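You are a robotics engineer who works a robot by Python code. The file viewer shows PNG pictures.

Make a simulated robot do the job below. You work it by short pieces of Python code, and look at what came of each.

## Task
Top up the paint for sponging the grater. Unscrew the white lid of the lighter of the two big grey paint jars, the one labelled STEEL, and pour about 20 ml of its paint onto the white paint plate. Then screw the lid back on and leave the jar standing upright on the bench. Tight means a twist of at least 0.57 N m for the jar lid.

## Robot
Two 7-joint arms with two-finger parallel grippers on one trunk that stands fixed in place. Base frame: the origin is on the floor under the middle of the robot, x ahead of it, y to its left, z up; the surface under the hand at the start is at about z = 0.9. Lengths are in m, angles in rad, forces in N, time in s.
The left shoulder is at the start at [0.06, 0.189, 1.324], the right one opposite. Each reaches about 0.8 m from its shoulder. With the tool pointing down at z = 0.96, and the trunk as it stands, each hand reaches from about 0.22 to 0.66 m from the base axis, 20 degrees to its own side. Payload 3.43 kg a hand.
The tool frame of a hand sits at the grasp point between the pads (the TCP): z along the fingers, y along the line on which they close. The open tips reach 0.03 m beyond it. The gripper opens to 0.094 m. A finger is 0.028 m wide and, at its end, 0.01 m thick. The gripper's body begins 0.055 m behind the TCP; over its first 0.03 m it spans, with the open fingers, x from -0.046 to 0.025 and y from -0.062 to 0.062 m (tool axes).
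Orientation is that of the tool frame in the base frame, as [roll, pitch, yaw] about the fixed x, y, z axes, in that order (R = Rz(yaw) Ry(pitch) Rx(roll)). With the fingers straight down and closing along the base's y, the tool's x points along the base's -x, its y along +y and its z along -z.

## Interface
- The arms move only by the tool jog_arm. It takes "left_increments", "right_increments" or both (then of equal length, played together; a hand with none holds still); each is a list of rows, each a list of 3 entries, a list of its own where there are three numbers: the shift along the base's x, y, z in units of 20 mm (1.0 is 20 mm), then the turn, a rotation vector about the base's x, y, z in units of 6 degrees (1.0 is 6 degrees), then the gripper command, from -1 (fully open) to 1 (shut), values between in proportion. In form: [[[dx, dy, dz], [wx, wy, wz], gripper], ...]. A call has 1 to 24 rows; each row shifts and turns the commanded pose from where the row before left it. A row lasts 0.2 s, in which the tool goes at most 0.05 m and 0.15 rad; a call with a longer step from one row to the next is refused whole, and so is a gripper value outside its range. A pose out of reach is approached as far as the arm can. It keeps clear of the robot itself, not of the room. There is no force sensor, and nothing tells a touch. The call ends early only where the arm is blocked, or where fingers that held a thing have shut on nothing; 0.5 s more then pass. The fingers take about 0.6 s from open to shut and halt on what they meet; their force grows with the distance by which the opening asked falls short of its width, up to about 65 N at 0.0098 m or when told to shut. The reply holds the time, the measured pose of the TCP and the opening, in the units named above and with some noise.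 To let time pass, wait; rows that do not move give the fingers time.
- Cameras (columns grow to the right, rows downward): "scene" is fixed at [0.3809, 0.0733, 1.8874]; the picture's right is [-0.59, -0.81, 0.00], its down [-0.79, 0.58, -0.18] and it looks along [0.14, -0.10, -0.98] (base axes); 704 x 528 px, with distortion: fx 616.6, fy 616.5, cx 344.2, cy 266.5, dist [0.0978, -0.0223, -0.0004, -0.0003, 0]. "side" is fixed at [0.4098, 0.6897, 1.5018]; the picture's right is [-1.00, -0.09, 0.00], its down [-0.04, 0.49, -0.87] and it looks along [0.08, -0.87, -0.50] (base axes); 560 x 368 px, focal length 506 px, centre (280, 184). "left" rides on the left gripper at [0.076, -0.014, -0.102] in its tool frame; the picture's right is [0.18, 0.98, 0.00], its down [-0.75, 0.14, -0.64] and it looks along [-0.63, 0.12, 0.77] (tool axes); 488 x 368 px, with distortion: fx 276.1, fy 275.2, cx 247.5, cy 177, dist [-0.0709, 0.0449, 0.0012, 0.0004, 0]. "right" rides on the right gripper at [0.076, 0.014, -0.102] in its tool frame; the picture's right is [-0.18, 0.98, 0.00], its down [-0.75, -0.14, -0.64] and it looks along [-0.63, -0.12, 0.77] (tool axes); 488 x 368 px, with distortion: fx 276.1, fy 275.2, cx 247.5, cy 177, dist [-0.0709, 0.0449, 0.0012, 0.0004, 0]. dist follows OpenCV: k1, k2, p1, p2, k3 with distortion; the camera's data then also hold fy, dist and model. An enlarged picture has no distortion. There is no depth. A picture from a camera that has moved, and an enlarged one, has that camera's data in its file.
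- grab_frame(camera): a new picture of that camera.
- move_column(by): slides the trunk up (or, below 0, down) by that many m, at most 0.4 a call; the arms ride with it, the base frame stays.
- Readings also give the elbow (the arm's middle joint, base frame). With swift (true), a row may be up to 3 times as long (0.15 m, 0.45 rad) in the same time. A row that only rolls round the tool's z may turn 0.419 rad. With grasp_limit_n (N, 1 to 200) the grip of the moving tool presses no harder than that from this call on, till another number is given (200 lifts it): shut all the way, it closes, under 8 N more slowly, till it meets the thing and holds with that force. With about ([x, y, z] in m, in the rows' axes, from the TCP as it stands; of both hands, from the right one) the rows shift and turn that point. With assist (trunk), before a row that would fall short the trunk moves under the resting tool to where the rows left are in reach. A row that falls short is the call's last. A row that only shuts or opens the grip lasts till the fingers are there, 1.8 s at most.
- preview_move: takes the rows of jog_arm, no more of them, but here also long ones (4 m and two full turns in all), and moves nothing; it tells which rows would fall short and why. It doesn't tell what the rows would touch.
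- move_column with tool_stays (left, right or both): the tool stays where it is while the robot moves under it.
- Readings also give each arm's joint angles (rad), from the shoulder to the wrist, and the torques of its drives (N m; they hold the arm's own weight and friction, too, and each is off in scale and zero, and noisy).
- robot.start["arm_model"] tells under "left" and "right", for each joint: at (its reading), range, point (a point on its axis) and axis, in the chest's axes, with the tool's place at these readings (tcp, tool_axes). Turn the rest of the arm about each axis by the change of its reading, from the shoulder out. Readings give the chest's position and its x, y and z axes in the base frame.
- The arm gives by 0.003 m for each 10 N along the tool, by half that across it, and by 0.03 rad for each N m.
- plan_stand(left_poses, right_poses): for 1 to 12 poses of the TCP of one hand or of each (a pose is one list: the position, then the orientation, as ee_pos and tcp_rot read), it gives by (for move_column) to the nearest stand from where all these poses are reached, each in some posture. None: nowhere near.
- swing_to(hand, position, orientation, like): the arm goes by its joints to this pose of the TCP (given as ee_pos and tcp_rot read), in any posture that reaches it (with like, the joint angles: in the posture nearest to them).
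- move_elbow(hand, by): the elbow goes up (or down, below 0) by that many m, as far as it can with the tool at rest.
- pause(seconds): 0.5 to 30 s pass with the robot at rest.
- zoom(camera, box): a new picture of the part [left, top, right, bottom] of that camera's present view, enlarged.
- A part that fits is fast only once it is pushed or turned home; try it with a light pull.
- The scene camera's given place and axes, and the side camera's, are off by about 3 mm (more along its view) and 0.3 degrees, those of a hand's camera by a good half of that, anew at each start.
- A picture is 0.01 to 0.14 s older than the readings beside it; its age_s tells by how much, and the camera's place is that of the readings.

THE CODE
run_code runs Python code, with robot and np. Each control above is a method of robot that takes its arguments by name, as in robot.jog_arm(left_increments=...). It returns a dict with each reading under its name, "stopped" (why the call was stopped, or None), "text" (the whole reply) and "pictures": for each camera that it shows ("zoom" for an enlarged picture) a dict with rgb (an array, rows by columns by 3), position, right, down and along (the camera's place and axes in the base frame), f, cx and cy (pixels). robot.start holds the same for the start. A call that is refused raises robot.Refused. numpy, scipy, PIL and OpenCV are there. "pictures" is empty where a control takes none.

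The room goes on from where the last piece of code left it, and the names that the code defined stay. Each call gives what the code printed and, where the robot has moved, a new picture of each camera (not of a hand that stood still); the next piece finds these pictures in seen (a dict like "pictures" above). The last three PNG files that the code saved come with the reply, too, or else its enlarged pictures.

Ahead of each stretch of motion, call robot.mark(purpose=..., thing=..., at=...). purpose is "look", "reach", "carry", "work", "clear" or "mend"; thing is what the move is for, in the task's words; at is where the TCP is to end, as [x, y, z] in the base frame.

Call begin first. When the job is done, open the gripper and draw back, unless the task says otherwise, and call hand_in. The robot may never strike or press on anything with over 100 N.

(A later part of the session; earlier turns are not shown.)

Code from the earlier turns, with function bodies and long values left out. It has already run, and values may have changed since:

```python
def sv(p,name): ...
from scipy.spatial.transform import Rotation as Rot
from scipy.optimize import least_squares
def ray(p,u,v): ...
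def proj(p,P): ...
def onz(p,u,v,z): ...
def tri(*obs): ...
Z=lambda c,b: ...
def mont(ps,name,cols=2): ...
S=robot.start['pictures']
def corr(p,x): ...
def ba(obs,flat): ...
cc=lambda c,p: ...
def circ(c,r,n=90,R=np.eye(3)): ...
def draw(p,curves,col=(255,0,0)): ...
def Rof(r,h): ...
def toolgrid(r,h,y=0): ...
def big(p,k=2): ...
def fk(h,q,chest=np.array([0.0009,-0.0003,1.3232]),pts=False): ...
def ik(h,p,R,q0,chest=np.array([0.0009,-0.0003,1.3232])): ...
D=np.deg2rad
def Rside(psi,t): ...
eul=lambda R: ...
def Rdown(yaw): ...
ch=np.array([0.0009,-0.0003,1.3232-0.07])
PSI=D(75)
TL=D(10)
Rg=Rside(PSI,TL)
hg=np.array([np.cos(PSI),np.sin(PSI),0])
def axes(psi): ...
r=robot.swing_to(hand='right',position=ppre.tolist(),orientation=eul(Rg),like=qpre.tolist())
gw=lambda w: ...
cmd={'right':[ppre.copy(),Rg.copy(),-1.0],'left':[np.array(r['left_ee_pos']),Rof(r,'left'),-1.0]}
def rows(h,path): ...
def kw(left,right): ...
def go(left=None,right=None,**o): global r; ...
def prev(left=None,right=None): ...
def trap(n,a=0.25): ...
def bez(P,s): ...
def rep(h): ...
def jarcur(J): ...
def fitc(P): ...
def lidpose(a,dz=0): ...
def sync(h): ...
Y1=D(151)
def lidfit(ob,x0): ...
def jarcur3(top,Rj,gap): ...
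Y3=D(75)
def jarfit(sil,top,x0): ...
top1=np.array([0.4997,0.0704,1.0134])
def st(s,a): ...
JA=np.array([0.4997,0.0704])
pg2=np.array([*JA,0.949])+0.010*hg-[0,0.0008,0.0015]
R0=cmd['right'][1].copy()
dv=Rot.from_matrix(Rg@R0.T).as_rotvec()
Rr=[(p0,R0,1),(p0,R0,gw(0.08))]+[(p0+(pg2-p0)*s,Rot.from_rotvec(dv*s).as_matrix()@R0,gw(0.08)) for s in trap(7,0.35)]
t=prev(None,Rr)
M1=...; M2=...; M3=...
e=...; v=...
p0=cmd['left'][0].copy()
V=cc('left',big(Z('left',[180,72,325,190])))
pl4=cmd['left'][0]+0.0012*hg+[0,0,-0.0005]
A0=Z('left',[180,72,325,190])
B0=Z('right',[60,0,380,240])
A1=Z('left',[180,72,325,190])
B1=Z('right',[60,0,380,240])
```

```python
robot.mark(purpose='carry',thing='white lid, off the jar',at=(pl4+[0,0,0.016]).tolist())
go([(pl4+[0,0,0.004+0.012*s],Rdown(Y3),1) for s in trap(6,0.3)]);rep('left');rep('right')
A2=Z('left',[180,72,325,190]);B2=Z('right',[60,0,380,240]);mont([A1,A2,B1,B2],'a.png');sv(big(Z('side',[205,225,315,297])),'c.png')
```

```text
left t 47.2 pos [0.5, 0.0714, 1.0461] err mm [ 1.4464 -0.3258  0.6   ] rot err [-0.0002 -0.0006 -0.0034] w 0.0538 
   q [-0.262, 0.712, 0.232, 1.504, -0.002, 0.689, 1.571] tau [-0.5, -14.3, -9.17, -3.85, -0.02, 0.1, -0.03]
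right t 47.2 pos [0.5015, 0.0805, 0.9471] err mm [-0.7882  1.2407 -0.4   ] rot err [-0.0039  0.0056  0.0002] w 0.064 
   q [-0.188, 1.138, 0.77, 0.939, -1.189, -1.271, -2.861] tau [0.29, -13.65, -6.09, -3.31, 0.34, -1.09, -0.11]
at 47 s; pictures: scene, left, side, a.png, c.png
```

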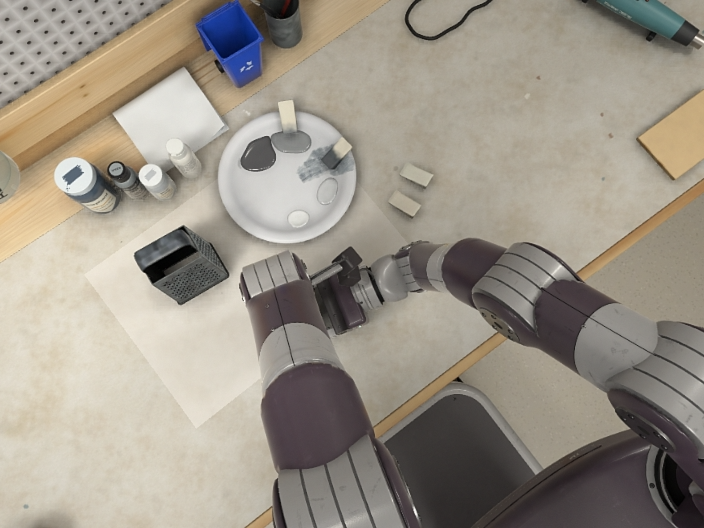

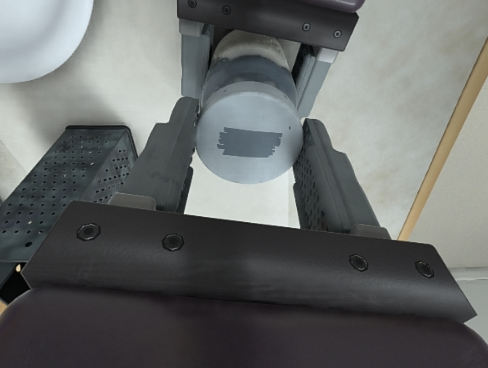

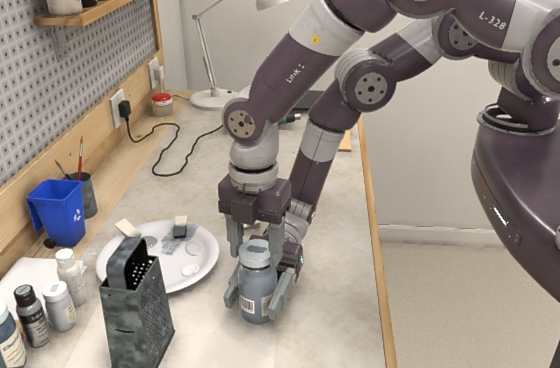

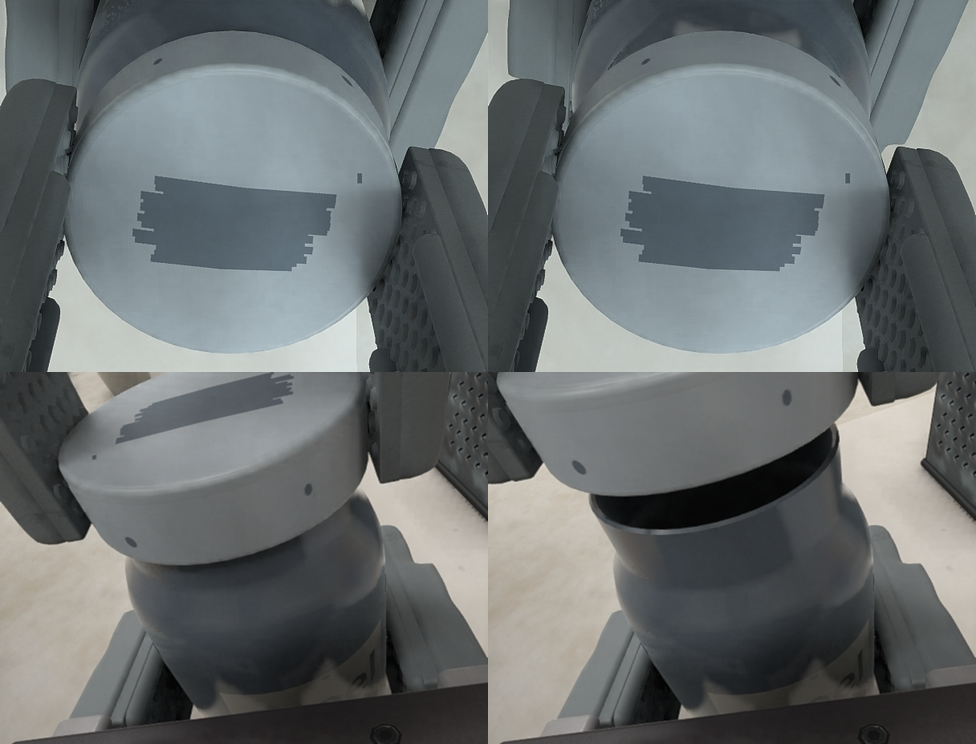

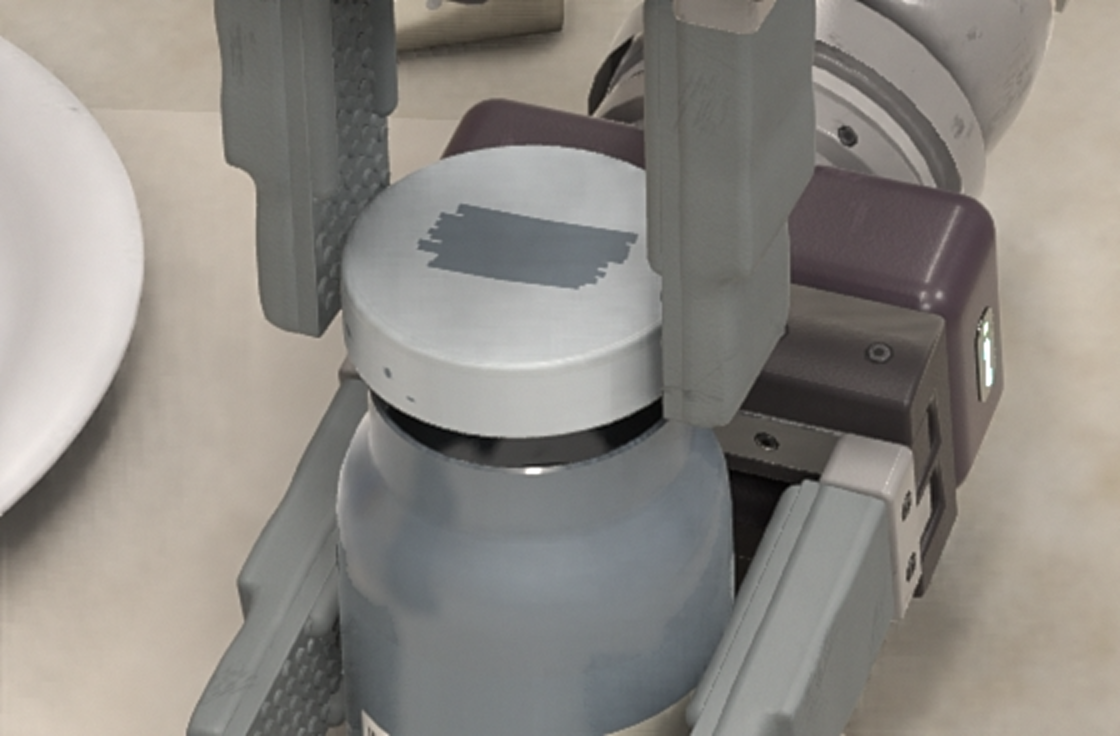

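```python
pw=np.array([0.44,0.20,1.10]);pm=np.array([*(pl4[:2]+0.03*axes(D(110))[:2]),1.10])
robot.mark(purpose='carry',thing='white lid, aside',at=pw.tolist())
p0=cmd['left'][0].copy();Y4=D(120)
go([(bez([p0,p0+[0,0,0.04],pm],s),Rdown(Y3+(Y4-Y3)*s),1) for s in trap(9,0.35)]);rep('left')
o1=cc('side',big(Z('side',[215,238,300,294])));sv(o1,'a.png');o2=cc('right',big(Z('right',[90,0,340,190])));sv(o2,'b.png');o3=cc('left',big(Z('left',[190,0,330,106])));sv(o3,'c.png');r_open=r
```

```text
left t 49.4 pos [0.4902, 0.1011, 1.1008] err mm [1.907  1.1834 0.8   ] rot err [0.0032 0.0025 0.0032] w 0.0538 
   q [-0.204, 0.567, 0.215, 1.583, -0.002, 0.778, 2.302] tau [-0.24, -12.74, -9.09, -4.59, -0.02, 0.08, -0.08]
at 49 s; pictures: scene, left, side, a.png, b.png, c.png
```

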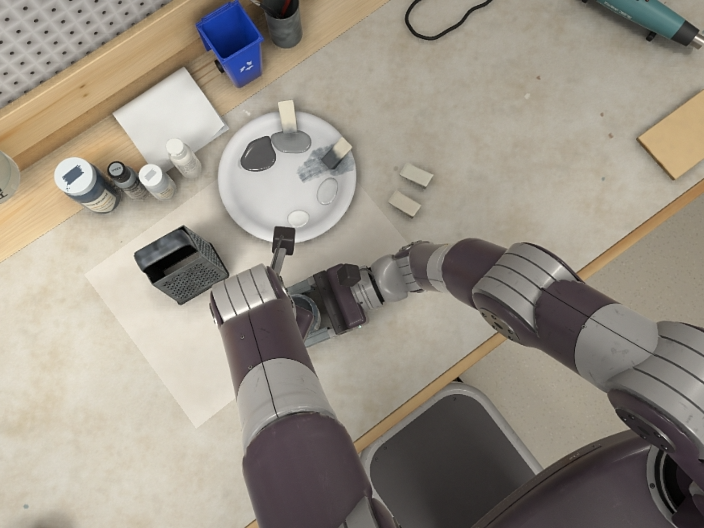

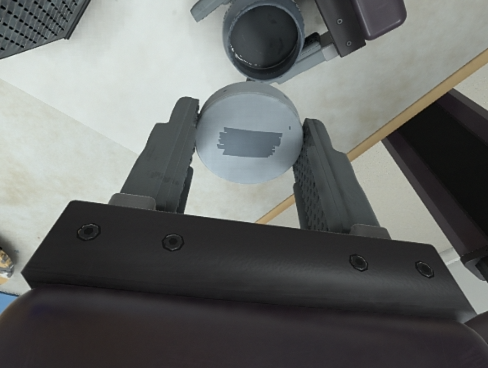

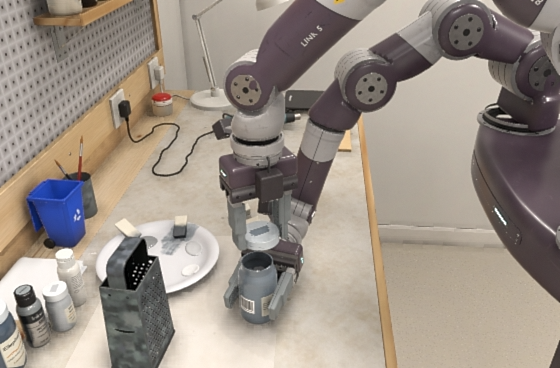

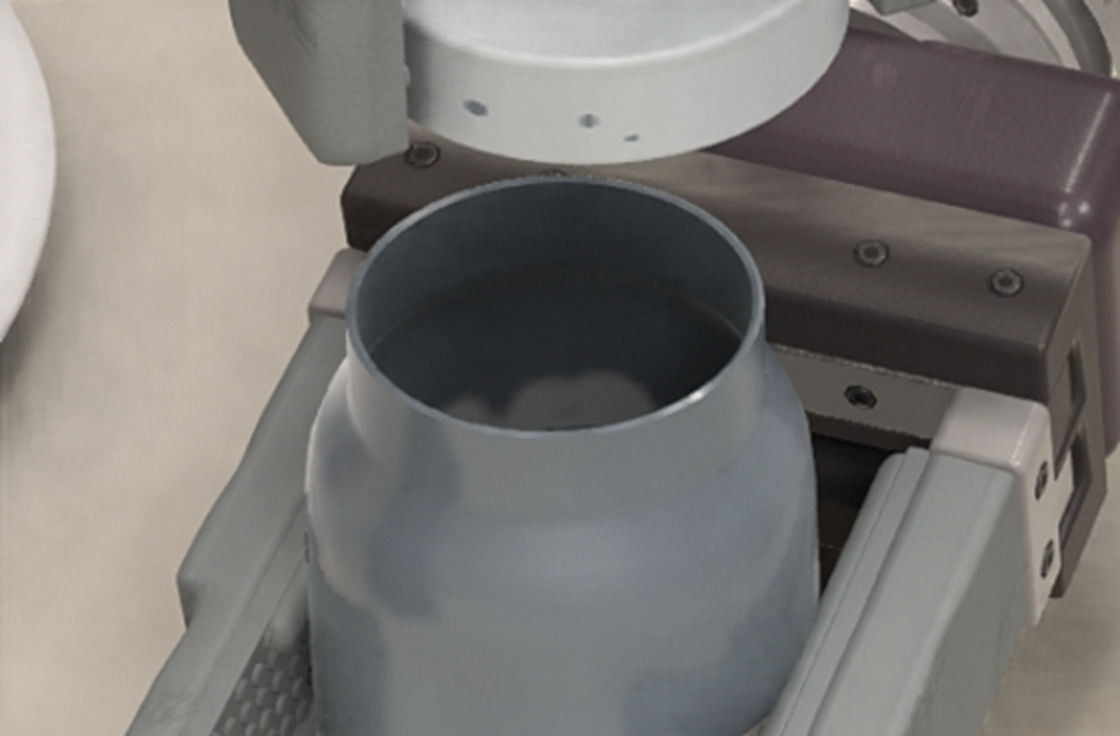

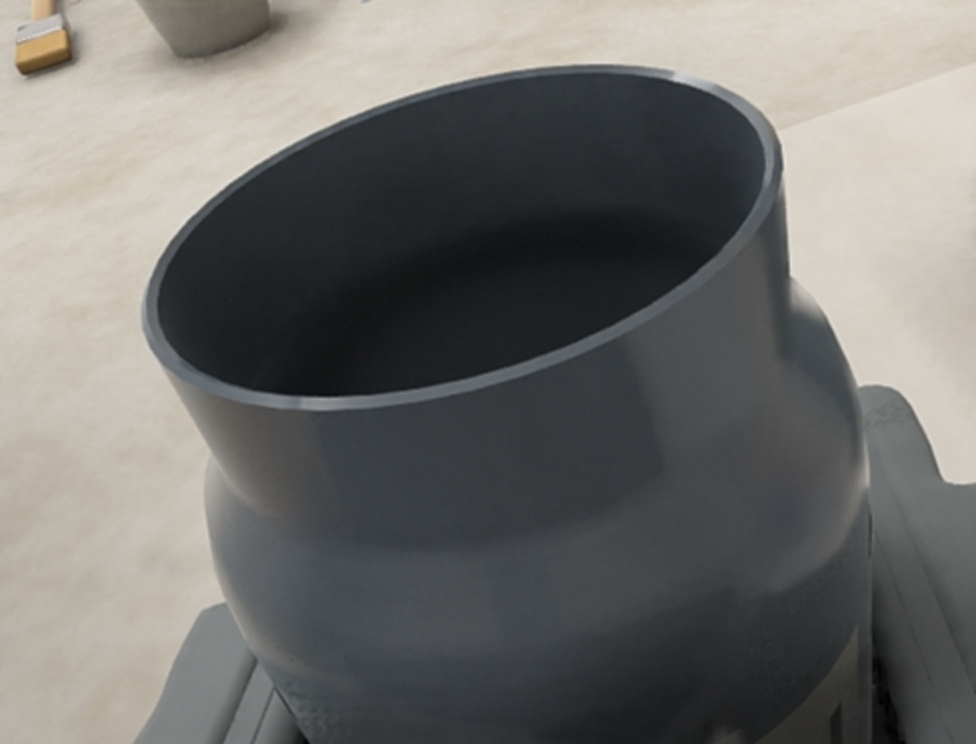

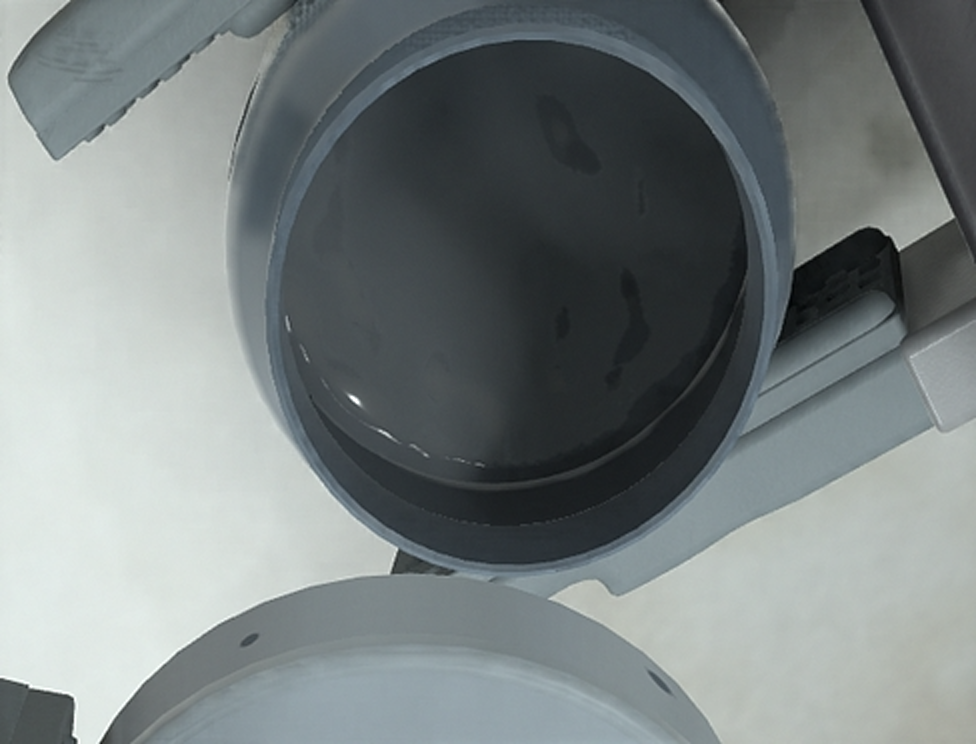

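```python
def rimfit(ob,x0):
    def res(u): return np.array([np.linalg.norm(onz(p,a,b,u[2])[:2]-u[:2])-u[3] for p,a,b in ob])*1000
    s=least_squares(res,x0,x_scale=0.001);return s.x,s.fun
in1=[(o1,a,b) for a,b in [(356,310),(756,300),(555,181),(545,431),(420,220),(700,222),(420,403),(700,389)]]
in2=[(o2,a,b) for a,b in [(157,310),(767,165),(600,72),(320,397),(300,152),(550,352),(700,268),(430,97)]]
in3=[(o3,a,b) for a,b in [(279,300),(765,290),(530,39),(510,565),(350,124),(700,118),(345,500),(690,492)]]
u,e=rimfit(in1+in2+in3,[0.4985,0.071,1.009,0.024]);print(u,e)
for ob in (in1,in2,in3): print(fitc(np.array([onz(p,a,b,u[2]) for p,a,b in ob])))
c1,_=fitc(np.array([onz(p,a,b,u[2]) for p,a,b in in1]));c3,_=fitc(np.array([onz(p,a,b,u[2]) for p,a,b in in3]))
print('outer',fitc(np.array([onz(o1,a,b,u[2]) for a,b in [(346,310),(766,300),(555,175),(545,438)]])))
men=[(500,490),(600,466),(680,402),(735,310),(400,466),(340,424)]
for z in (0.96,0.965,0.97,0.975):
    P=np.array([onz(o3,a,b,z) for a,b in men]);print(z,np.linalg.norm(P[:,:2]-c3,axis=1),np.linalg.norm(onz(o1,570,426,z)[:2]-c1))
def enh(p,lo=0,hi=110):
    q=dict(p);q['rgb']=np.clip((p['rgb'].astype(float)-lo)*255/(hi-lo),0,255).astype(np.uint8);return q
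prof=[(1.009,0.0255),(0.997,0.0255),(0.994,0.0265),(0.990,0.029),(0.985,0.0305),(0.98,0.031)]
c2,_=fitc(np.array([onz(p,a,b,u[2]) for p,a,b in in2]))
sv(draw(enh(o1,0,180),[circ([*c1,z],rr,200) for z,rr in prof]),'a.png');sv(draw(enh(o2,0,180),[circ([*c2,z],rr,200) for z,rr in prof]),'b.png');sv(enh(o3,20,120),'c.png')
```

```text
[0.4987 0.0715 1.0075 0.0234] [ 0.2903  0.0837  0.2546 -0.0399 -0.0055 -0.6724  0.3719 -0.0465  0.0966 -0.2008 -0.0899 -0.0887 -0.2986 -0.2654 -0.2724  0.1511 -0.3444  0.2945  0.2696
 -0.3803 -0.043   0.2362  0.1594  0.5395]
(array([0.4989, 0.0716]), np.float64(0.02347967202151352))
(array([0.4986, 0.0716]), np.float64(0.023336362146372518))
(array([0.4985, 0.0713]), np.float64(0.023537597197787804))
outer (array([0.4988, 0.0714]), np.float64(0.024796204274869615))
0.96 [0.0313 0.0315 0.031  0.0304 0.0306 0.0301] 0.03546405354129189
0.965 [0.0297 0.0298 0.0294 0.0292 0.0291 0.0288] 0.029374042849233523
0.97 [0.028  0.0281 0.028  0.028  0.0277 0.0276] 0.023286917784545173
0.975 [0.0263 0.0265 0.0265 0.0269 0.0262 0.0264] 0.017205741290810622
at 49 s; pictures: a.png, b.png, c.png
```

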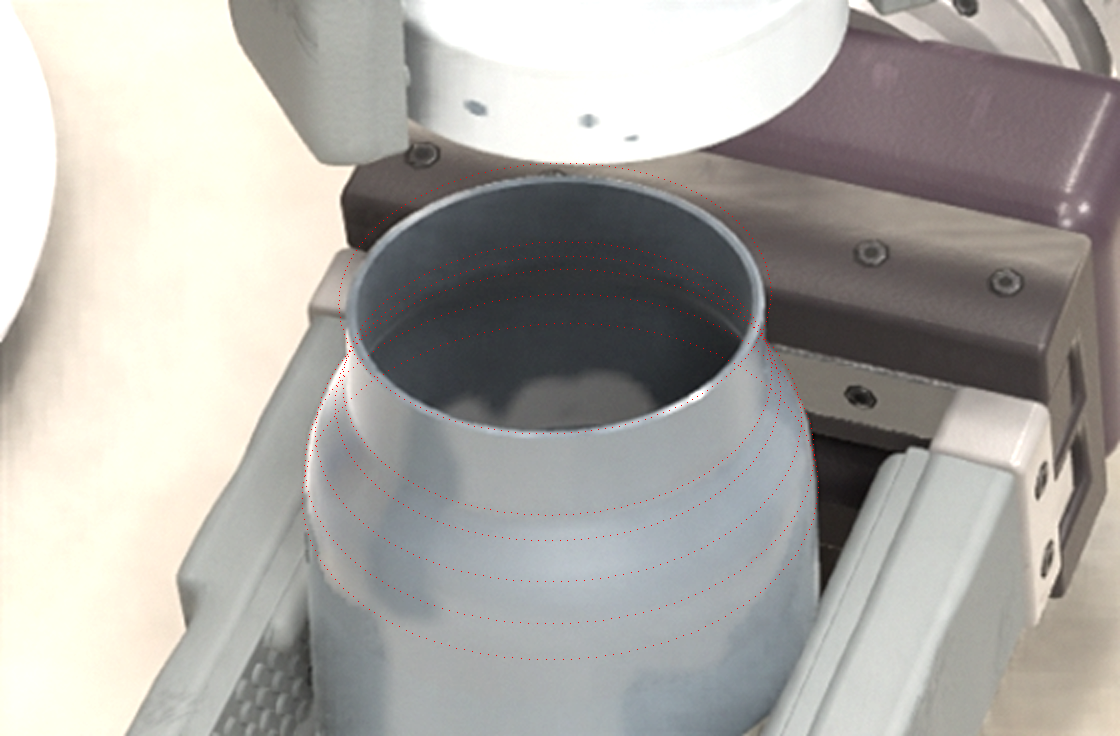

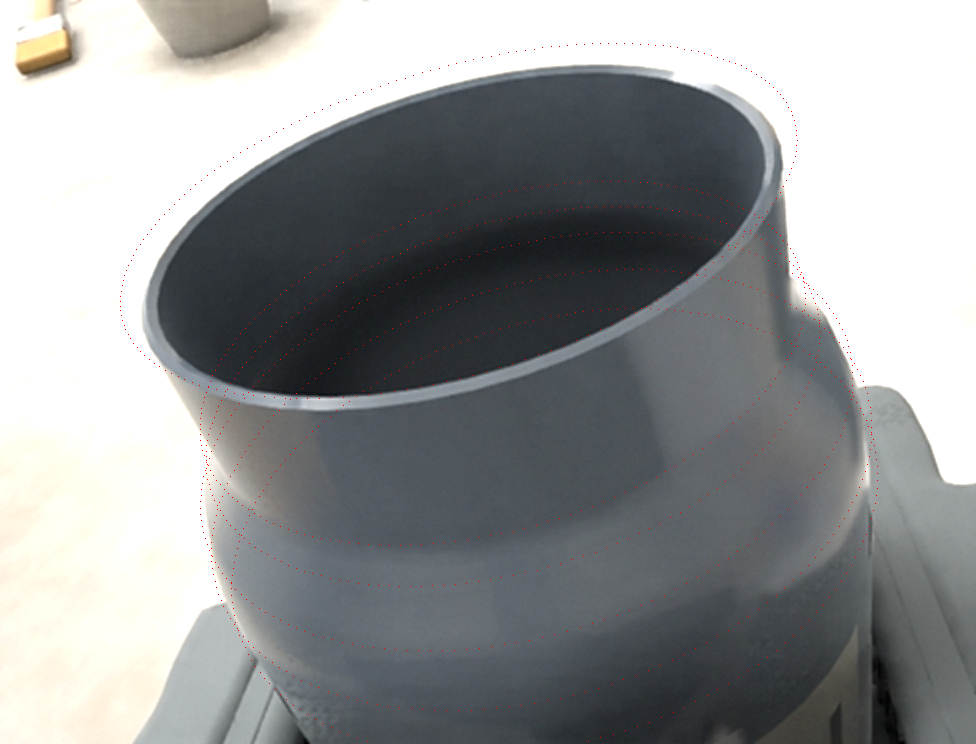

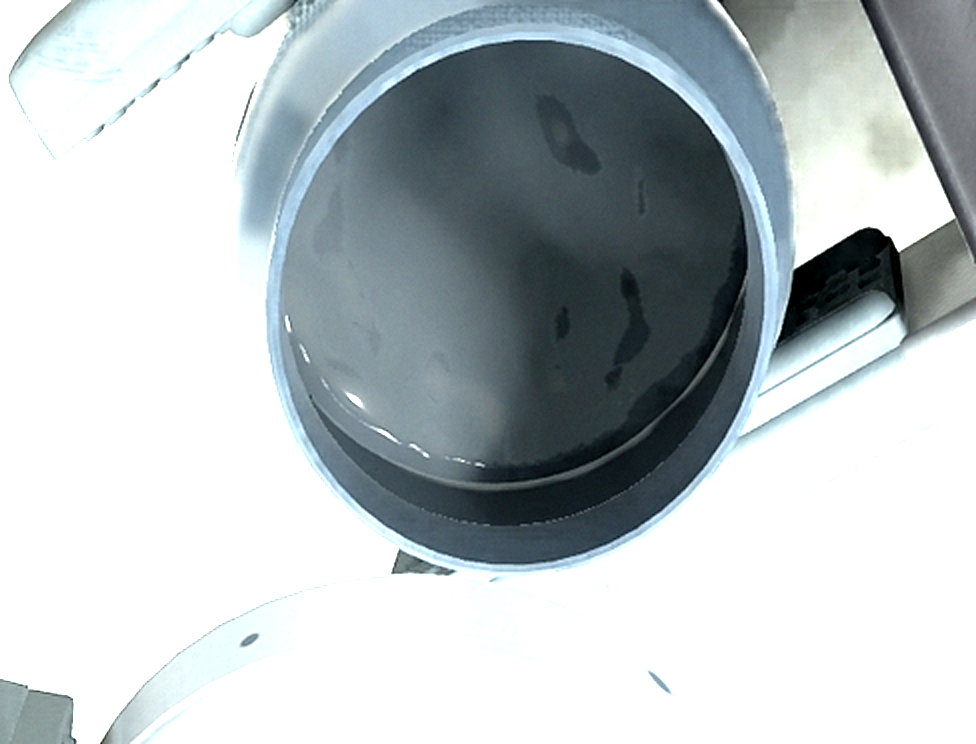

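```python
RIM=np.array([0.4987,0.0715,1.0075])
pz=[0.902,0.905,0.980,0.985,0.990,0.994,0.9965,1.0075];pr=[0.027,0.0294,0.0294,0.0288,0.027,0.0245,0.0235,0.0235]
gx=np.arange(-0.03,0.03,0.0002)+0.0001;gz=np.arange(0.902,1.0075,0.0002)+0.0001
GX,GZ=np.meshgrid(gx,gz);W=2*np.sqrt(np.clip(np.interp(GZ,pz,pr)**2-GX**2,0,None))*0.0002**2*1e6
def Vret(th,head=0): return W[((GZ-1.0075)*np.cos(th)-(GX-0.0235)*np.sin(th))<head].sum()
V0=W[GZ<0.9645].sum();print(V0)
for th in range(48,78,2): print(th,[round(V0-Vret(D(th),h),1) for h in (0,0.002,0.004,0.006)])
z6b=cc('scene',Z('scene',[195,90,385,255]));sv(z6b,'a.png')
PC=np.array([0.703,-0.049])
sv(draw(z6b,[circ([*PC,0.917],0.114,300),circ([0.695,-0.02,0.903],0.04,200)]),'a.png')
```

```text
169.35129613191543
48 [np.float64(-40.1), np.float64(-47.0), np.float64(-53.5), np.float64(-59.8)]
50 [np.float64(-35.0), np.float64(-42.2), np.float64(-49.1), np.float64(-55.7)]
52 [np.float64(-29.5), np.float64(-37.0), np.float64(-44.3), np.float64(-51.2)]
54 [np.float64(-23.4), np.float64(-31.4), np.float64(-39.0), np.float64(-46.3)]
56 [np.float64(-16.8), np.float64(-25.1), np.float64(-33.2), np.float64(-41.0)]
58 [np.float64(-9.3), np.float64(-18.2), np.float64(-26.8), np.float64(-35.0)]
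60 [np.float64(-1.0), np.float64(-10.4), np.float64(-19.6), np.float64(-28.4)]
62 [np.float64(8.4), np.float64(-1.7), np.float64(-11.5), np.float64(-20.9)]
64 [np.float64(19.1), np.float64(8.3), np.float64(-2.3), np.float64(-12.4)]
66 [np.float64(30.8), np.float64(19.5), np.float64(8.3), np.float64(-2.6)]
68 [np.float64(42.8), np.float64(31.4), np.float64(19.9), np.float64(8.5)]
70 [np.float64(54.9), np.float64(43.5), np.float64(31.9), np.float64(20.3)]
72 [np.float64(67.0), np.float64(55.6), np.float64(44.1), np.float64(32.4)]
74 [np.float64(78.8), np.float64(67.7), np.float64(56.2), np.float64(44.5)]
76 [np.float64(90.4), np.float64(79.5), np.float64(68.2), np.float64(56.6)]
at 49 s; pictures: a.png
```

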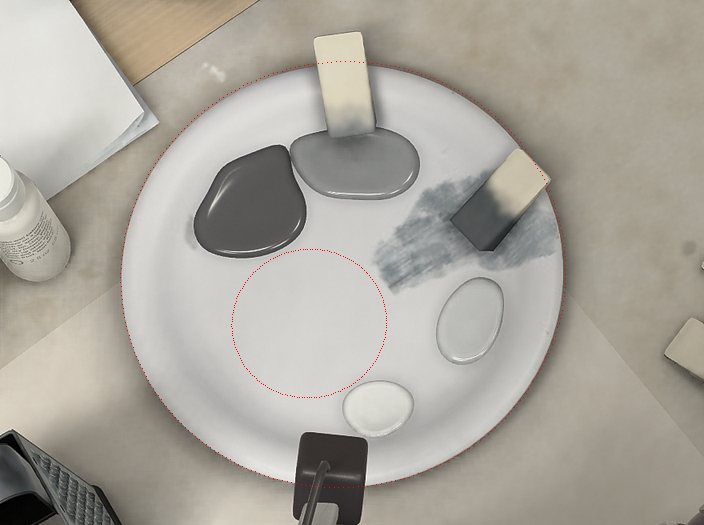

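```python
rim_t=Rg.T@(RIM-pg2)
PHI=D(28);PSP=D(32)
def jarpose(rimc,psi,th):
    d=axes(psi-np.pi/2+PHI);Q=Rot.from_rotvec(np.cross([0,0,1],d)*th).as_matrix();R=Q@Rside(psi,TL)
    return (np.array(rimc)-R@rim_t,R,1)
def pourpose(lip,psi,th):
    d=axes(psi-np.pi/2+PHI);Q=Rot.from_rotvec(np.cross([0,0,1],d)*th).as_matrix()
    return jarpose(np.array(lip)-Q@(d*0.0248),psi,th)
def box(x,y,z): return np.array([[a,b,c] for a in np.linspace(*x,4) for b in np.linspace(*y,4) for c in np.linspace(*z,6)])
cloud=np.vstack([box((-.014,.014),(.032,.043),(0,.03)),box((-.014,.014),(-.043,-.032),(0,.03)),box((-.015,.015),(-.048,.048),(-.055,.007)),box((-.026,.026),(-.053,.053),(-.115,-.055)),box((-.046,0),(-.03,.03),(-.115,-.065)),box((-.04,.04),(-.04,.04),(-.24,-.115)),box((.068,.106),(0,.032),(-.135,-.095))]+[(circ([*RIM[:2],z],rr,24)-pg2)@Rg for z,rr in ((0.901,0.03),(0.94,.031),(0.985,.031),(1.0075,.025))])
def clear(p,R):
    P=p+cloud@R.T;rr=np.linalg.norm(P[:,:2]-PC,axis=1)
    fl=np.where(rr<0.118,np.interp(rr,[0,0.075,0.1],[0.906,0.906,0.919]),0.9)
    g=np.linalg.norm(np.maximum(0,np.maximum([0.622,0.117,0.9]-P,P-[0.70,0.22,1.10])),axis=1).min()
    return round((P[:,2]-fl).min(),4),round(g,4)
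LIP=np.array([0.692,-0.019,0.986]);lip0=RIM+axes(PSI-np.pi/2+PHI)*0.0248
def lipat(th): return LIP+[0,0,max(0,0.105*(np.cos(th)-np.cos(D(62))))]
sm=lambda x:(lambda y:y*y*(3-2*y))(np.clip(x,0,1))
def carry(s): return pourpose(bez([lip0,lip0+[0,0,0.045],lip0+[0.05,-0.03,0.045],lipat(D(48))],s),PSI+(PSP-PSI)*sm((s-0.15)/0.85),D(48)*sm((s-0.25)/0.75))
q=np.array(r['right_joint angles'])
for s_ in np.linspace(0,1,11):
    p,R,_=carry(s_);q,e=ik('right',p,R,q,ch);print(round(s_,1),p,clear(p,R),q,round(e,4))
for th in (55,60,64,68,72):
    p,R,_=pourpose(lipat(D(th)),PSP,D(th));q,e=ik('right',p,R,q,ch)
    cam=dict(S['right']);R0_=Rof(robot.start,'right')
    for k in ('right','down','along'):cam[k]=R@R0_.T@S['right'][k]
    cam['position']=p+R@[0.076,0.014,-0.102]
    uv=proj(cam,circ([0.695,-0.02,0.904],0.04,24))
    print(th,p,clear(p,R),q,round(e,4),uv.min(0),uv.max(0))
```

```text
0.0 [0.5023 0.0793 0.9475] (np.float64(0.001), np.float64(0.0722)) [-0.186   1.0693  1.0693  0.5806 -1.2271 -1.2309 -2.7381] 0.0
0.1 [0.5038 0.0784 0.9596] (np.float64(0.0131), np.float64(0.0709)) [-0.1831  1.0305  1.0305  0.676  -1.2241 -1.238  -2.7553] 0.0
0.2 [0.5085 0.0758 0.9691] (np.float64(0.0226), np.float64(0.0672)) [-0.1763  1.0058  1.0058  0.7265 -1.2232 -1.2381 -2.7564] 0.0
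0.3 [0.5158 0.0722 0.976 ] (np.float64(0.0293), np.float64(0.0619)) [-0.1766  0.9775  0.9775  0.8071 -1.1655 -1.2233 -2.7777] 0.0
0.4 [0.523  0.0673 0.9818] (np.float64(0.0333), np.float64(0.0598)) [-0.1857  0.9319  0.9319  0.9424 -1.0725 -1.1807 -2.7616] 0.0
0.5 [0.5311 0.0622 0.9868] (np.float64(0.0361), np.float64(0.0618)) [-0.2026  0.883   0.883   1.073  -0.9666 -1.1134 -2.6844] 0.0
0.6 [0.5426 0.0573 0.9912] (np.float64(0.0389), np.float64(0.0645)) [-0.221   0.8426  0.8426  1.153  -0.8763 -1.0248 -2.5431] 0.0
0.7 [0.5595 0.0519 0.9944] (np.float64(0.0418), np.float64(0.06)) [-0.2301  0.8198  0.8198  1.1575 -0.8322 -0.9214 -2.3488] 0.0
0.8 [0.5827 0.0442 0.995 ] (np.float64(0.0423), np.float64(0.0388)) [-0.2213  0.8228  0.8228  1.0741 -0.8565 -0.8169 -2.1193] 0.0
0.9 [0.6117 0.0326 0.9913] (np.float64(0.0228), np.float64(0.0343)) [-0.1929  0.8608  0.8608  0.887  -0.9654 -0.7254 -1.8664] 0.0
1.0 [0.6454 0.0157 0.9814] (np.float64(0.0129), np.float64(0.0476)) [-0.1475  0.9584  0.9584  0.5183 -1.2023 -0.6557 -1.5587] 0.0
55 [0.6431 0.017  0.9785] (np.float64(0.0126), np.float64(0.0467)) [-0.1356  0.983   0.983   0.4166 -1.3659 -0.6752 -1.2981] 0.0 [345.5264 -25.7849] [530.8802 146.1859]
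60 [0.6419 0.0177 0.9761] (np.float64(0.0124), np.float64(0.0465)) [-0.1264  1.0149  1.0149  0.2974 -1.4927 -0.7013 -1.0939] 0.0 [345.6159 -63.4299] [548.2472 132.5778]
64 [0.6412 0.0181 0.9773] (np.float64(0.0109), np.float64(0.0466)) [-0.1186  1.0411  1.0411  0.1908 -1.5936 -0.7322 -0.9254] 0.0 [347.8743 -94.515 ] [565.685  122.3678]
68 [0.6409 0.0183 0.9817] (np.float64(0.013), np.float64(0.0469)) [-0.1106  1.0715  1.0713  0.0612 -1.6967 -0.7736 -0.7464] 0.0 [ 353.3417 -127.7597] [589.6778 111.6842]
72 [0.6407 0.0184 0.9861] (np.float64(0.0155), np.float64(0.0475)) [-0.1024  1.0925  1.0477  0.035  -1.7462 -0.8166 -0.6347] 0.0 [ 358.2021 -173.0534] [619.7447 100.3975]
at 49 s; pictures: none, as the robot has not moved
```

```python
PHI=D(20);PSP=D(22);LIP=np.array([0.693,-0.017,0.984])
q=np.array(r['right_joint angles'])
for s_ in np.linspace(0,1,11):
    p,R,_=carry(s_);q,e=ik('right',p,R,q,ch);print(round(s_,1),p,clear(p,R),q,round(e,4))
for th in (55,60,64,68,72):
    p,R,_=pourpose(lipat(D(th)),PSP,D(th));q,e=ik('right',p,R,q,ch)
    for k in ('right','down','along'):cam[k]=R@R0_.T@S['right'][k]
    cam['position']=p+R@[0.076,0.014,-0.102]
    uv=proj(cam,circ([0.695,-0.02,0.904],0.04,24))
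    print(th,p,clear(p,R),q,round(e,4),uv.min(0),uv.max(0),proj(cam,[0.695,-0.02,0.904]))
n=22
Rr=[carry(s) for s in np.r_[0,0,trap(n-2,0.25)]]
p0=cmd['left'][0].copy()
L=[(p0+(pw-p0)*s,Rdown(Y4+(Y1-Y4)*s),1) for s in np.r_[trap(9,0.4),np.ones(n-9)]]
ex=[pourpose(lipat(D(th)),PSP,D(th)) for th in (60,72)]
print(prev(L+L[-1:]*2,Rr+ex));print(max(np.linalg.norm(x[1]) for x in rows('right',Rr))*D(6))
```

```text
0.0 [0.5017 0.0827 0.9475] (np.float64(0.001), np.float64(0.0719)) [-0.1947  1.0696  1.0696  0.5794 -1.219  -1.2273 -2.7387] 0.0
0.1 [0.5033 0.0818 0.9596] (np.float64(0.0131), np.float64(0.0706)) [-0.1918  1.0307  1.0307  0.675  -1.2159 -1.2346 -2.756 ] 0.0
0.2 [0.508  0.0792 0.9691] (np.float64(0.0226), np.float64(0.0667)) [-0.1854  1.0055  1.0055  0.7279 -1.2124 -1.2344 -2.7589] 0.0
0.3 [0.5156 0.0761 0.976 ] (np.float64(0.0292), np.float64(0.0605)) [-0.1898  0.9752  0.9752  0.821  -1.1349 -1.2193 -2.7908] 0.0
0.4 [0.5234 0.0725 0.9818] (np.float64(0.0332), np.float64(0.0571)) [-0.2084  0.9318  0.9319  0.9618 -1.0029 -1.185  -2.7862] 0.0
0.5 [0.5328 0.0695 0.9868] (np.float64(0.0358), np.float64(0.0576)) [-0.2406  0.889   0.889   1.0889 -0.8418 -1.1348 -2.7204] 0.0
0.6 [0.5465 0.0672 0.9911] (np.float64(0.0385), np.float64(0.0574)) [-0.2777  0.8563  0.8563  1.1591 -0.6831 -1.0651 -2.5951] 0.0
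0.7 [0.5665 0.0642 0.9942] (np.float64(0.0412), np.float64(0.0449)) [-0.3044  0.841   0.841   1.1516 -0.5586 -0.9736 -2.4318] 0.0
0.8 [0.5929 0.0582 0.9947] (np.float64(0.0425), np.float64(0.0188)) [-0.3085  0.8498  0.8497  1.0585 -0.4923 -0.8665 -2.2582] 0.0
0.9 [0.6246 0.0475 0.9906] (np.float64(0.0228), np.float64(0.0161)) [-0.286   0.8905  0.8905  0.8681 -0.5069 -0.7499 -2.0866] 0.0
1.0 [0.6595 0.0313 0.9801] (np.float64(0.0109), np.float64(0.0328)) [-0.2384  0.9866  0.9866  0.5073 -0.6635 -0.6132 -1.8735] 0.0
55 [0.6577 0.0332 0.9773] (np.float64(0.0107), np.float64(0.032)) [-0.2256  1.0013  1.0013  0.4528 -0.7837 -0.6111 -1.6572] 0.0 [365.172  -25.4023] [587.2463 163.7147] [[439.9819  78.3652]]
60 [0.6569 0.0342 0.975 ] (np.float64(0.0086), np.float64(0.0321)) [-0.2154  1.0189  1.0189  0.3923 -0.8767 -0.613  -1.4934] 0.0 [365.9856 -69.8665] [615.851  150.0916] [[443.5084  58.3703]]
64 [0.6564 0.0347 0.9762] (np.float64(0.0071), np.float64(0.0325)) [-0.2066  1.0247  1.0247  0.3637 -0.9454 -0.6217 -1.3684] 0.0 [ 369.0979 -108.7505] [646.0498 139.4367] [[448.6201  43.3793]]
68 [0.6561 0.035  0.9806] (np.float64(0.0093), np.float64(0.0322)) [-0.1973  1.02    1.02    0.362  -1.0038 -0.6378 -1.2547] 0.0 [ 375.9062 -158.3522] [689.874  128.2143] [[457.9526  28.6158]]
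72 [0.6561 0.0351 0.985 ] (np.float64(0.0129), np.float64(0.0319)) [-0.1877  1.018   1.018   0.3517 -1.0615 -0.6555 -1.1403] 0.0 [ 382.5617 -223.8672] [748.5826 116.7072] [[467.6334  12.4999]]
every row is in reach
0.1549262115214849
at 49 s; pictures: scene, side
```

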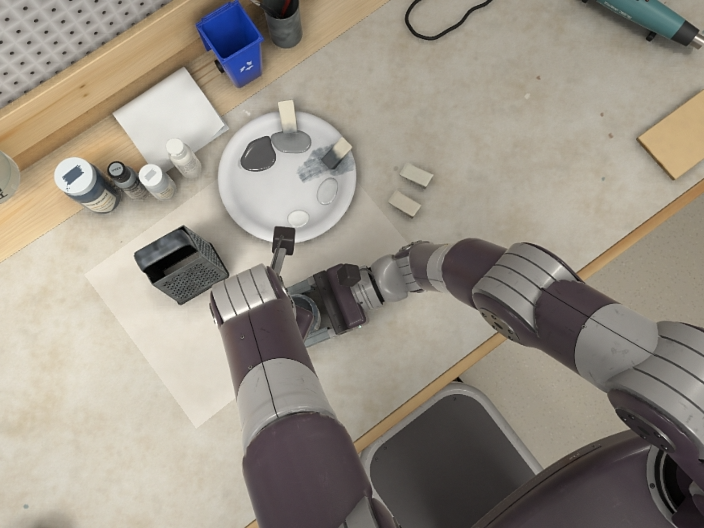

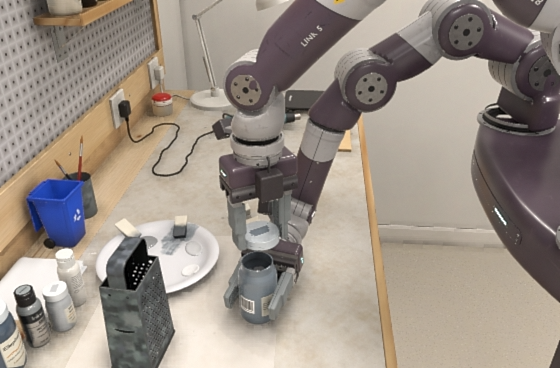

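```python
LIP=np.array([0.693,-0.018,0.988]);lip0=RIM+axes(PSI-np.pi/2+PHI)*0.0248
def carry(s): return pourpose(bez([lip0,lip0+[0,0,0.045],lip0+[0.05,-0.07,0.045],lipat(D(48))],s),PSI+(PSP-PSI)*sm((s-0.15)/0.85),D(48)*sm((s-0.25)/0.75))
print(carry(0)[0]-pg2)
n=24
Rr=[carry(s) for s in np.r_[0,0,trap(n-2,0.25)]]
p0=cmd['left'][0].copy()
L=[(p0+(pw-p0)*s,Rdown(Y4+(Y1-Y4)*s),1) for s in np.r_[trap(9,0.4),np.ones(n-9)]]
cl=np.array([clear(p,R) for p,R,_ in Rr]);print(cl[8:].min(0),max(np.linalg.norm(x[1]) for x in rows('right',Rr))*D(6))
t=prev(L,Rr);print(t)
if 'every row' in t and cl[8:,1].min()>0.022:
    robot.mark(purpose='carry',thing='open STEEL jar to the white paint plate',at=Rr[-1][0].tolist())
    go(L,Rr);rep('left');rep('right')
    sv(Z('scene',[195,90,385,255]),'a.png');sv(enh(big(Z('right',[90,0,340,190])),0,180),'b.png');sv(Z('side',[85,190,275,320]),'c.png')
```

```text
[0. 0. 0.]
[0.0149 0.0263] 0.14038037222137084
every row is in reach
left t 54.6 pos [0.4403, 0.2002, 1.1002] err mm [0.3 0.2 0.2] rot err [ 0.0009 -0.0016 -0.0039] w 0.0538 
   q [0.03, 0.387, 0.297, 1.812, -0.002, 0.644, 2.602] tau [-0.31, -10.88, -8.12, -3.99, -0.04, 0.03, 0.0]
right t 54.6 pos [0.6584, 0.0306, 0.9845] err mm [-1.0756  0.2829  0.4126] rot err [-0.0062  0.0047  0.0053] w 0.064 
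   q [-0.237, 1.065, 0.588, 0.983, -0.565, -0.738, -2.012] tau [0.22, -16.43, -8.81, -6.7, 0.36, -1.35, -0.1]
at 55 s; pictures: scene, right, left, side, a.png, b.png, c.png
```

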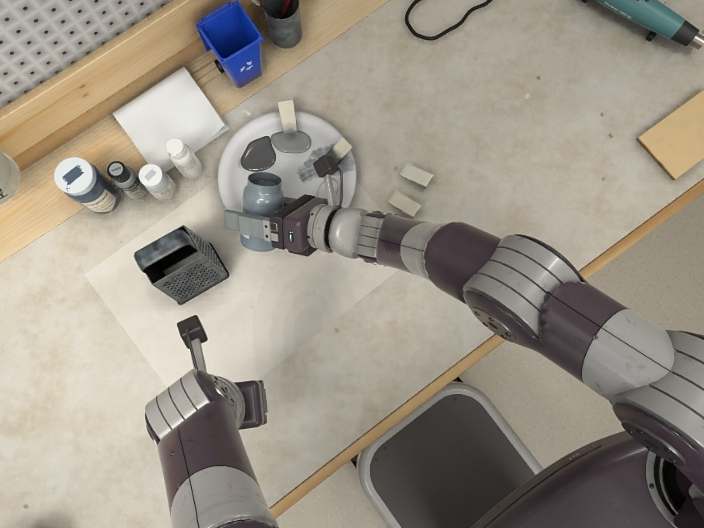

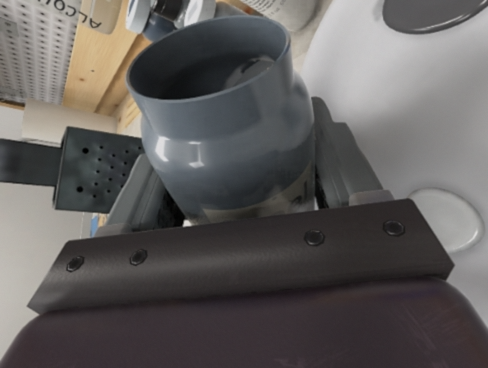

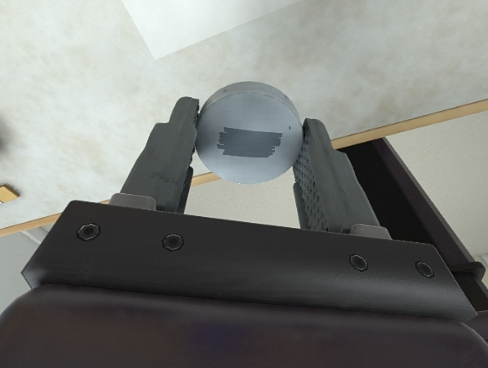

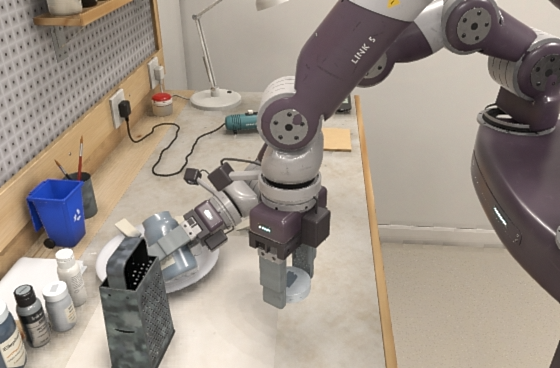

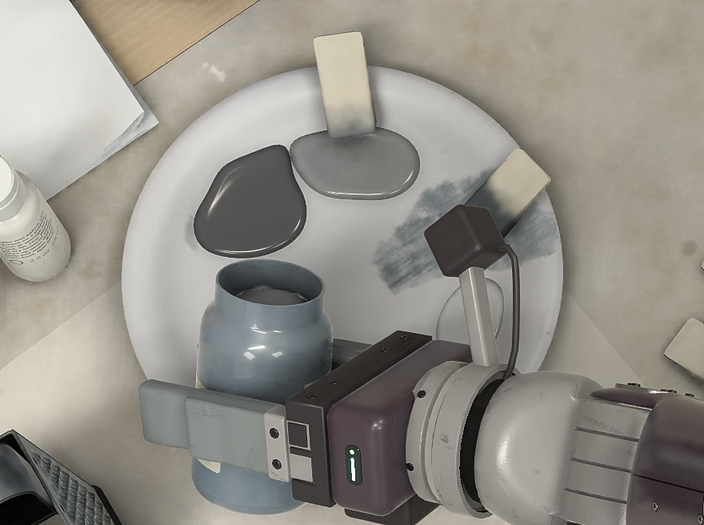

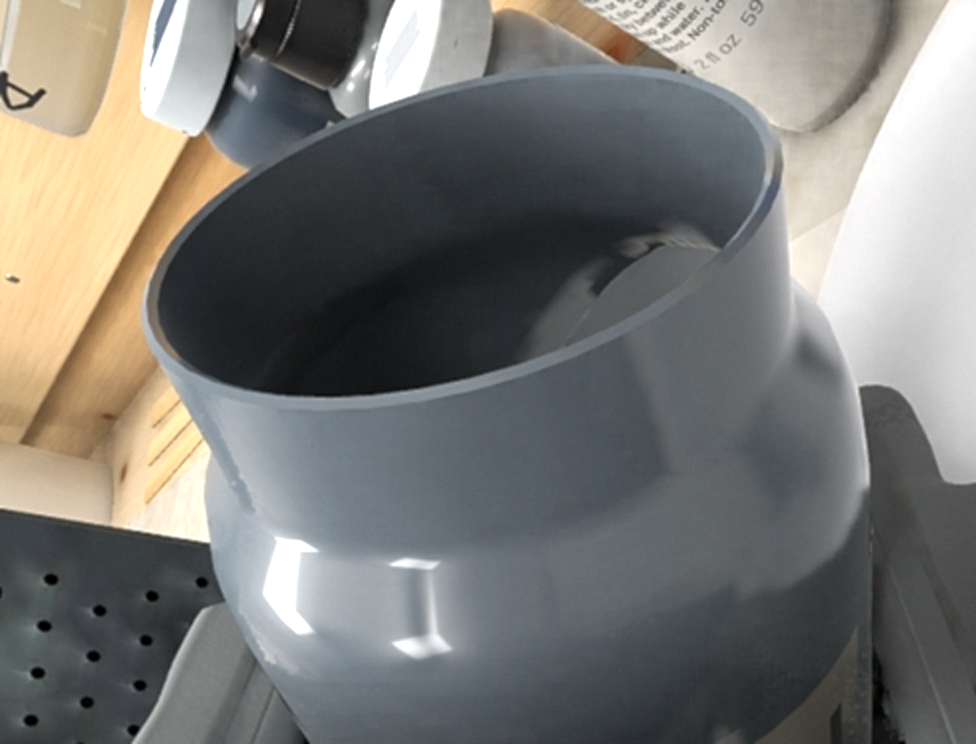

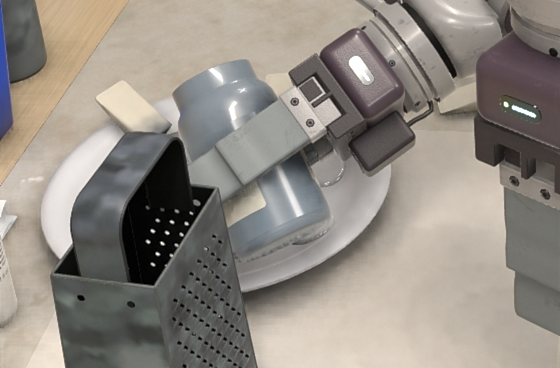

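```python
robot.mark(purpose='work',thing='pour about 20 ml of STEEL paint onto the plate',at=pourpose(LIP,PSP,D(65))[0].tolist())
TH=48.
def tilt(th,n,a=0.35):
    global TH
    go(None,[pourpose(lipat(D(t)),PSP,D(t)) for t in TH+(th-TH)*trap(n,a)]);TH=th
dj=axes(PSI-np.pi/2+PHI);ej=np.cross([0,0,1],dj)
def edge(th,head):
    out=[]
    for z in np.linspace(0.96,1.0075,160):
        x=0.0235+((z-1.0075)*np.cos(th)-head)/np.sin(th);rr=np.interp(z,pz,pr)
        if abs(x)<=rr:
            for sg in (1,-1):out.append(np.array([*c2,z])+x*dj+sg*np.sqrt(rr*rr-x*x)*ej)
    return np.array(out)
def headof(th,V):
    hs=np.linspace(-0.03,0.02,101);return np.interp(V,[Vret(th,h) for h in hs],hs)
camU={k:o2[k] for k in ('position','right','down','along')}
def jview(box=[190,0,340,113]):
    p=big(Z('right',box));p.update(camU);return p
tilt(58,7);rep('right')
h=headof(D(58),V0);print(h)
j58=jview();sv(draw(enh(j58,0,180),[edge(D(58),h)[::2],circ([*c2,1.0075],0.0234,200)]),'b.png');sv(Z('scene',[232,160,302,212]),'a.png')
```

```text
right t 57.3 pos [0.6568, 0.0336, 0.9798] err mm [-0.3782  0.7313 -0.1786] rot err [-0.0063 -0.0015 -0.0005] w 0.064 
   q [-0.22, 1.105, 0.539, 0.986, -0.674, -0.749, -1.773] tau [0.36, -17.07, -8.53, -6.96, 0.65, -1.43, -0.11]
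-0.00205776833528406
at 58 s; pictures: scene, right, side, b.png, a.png
```

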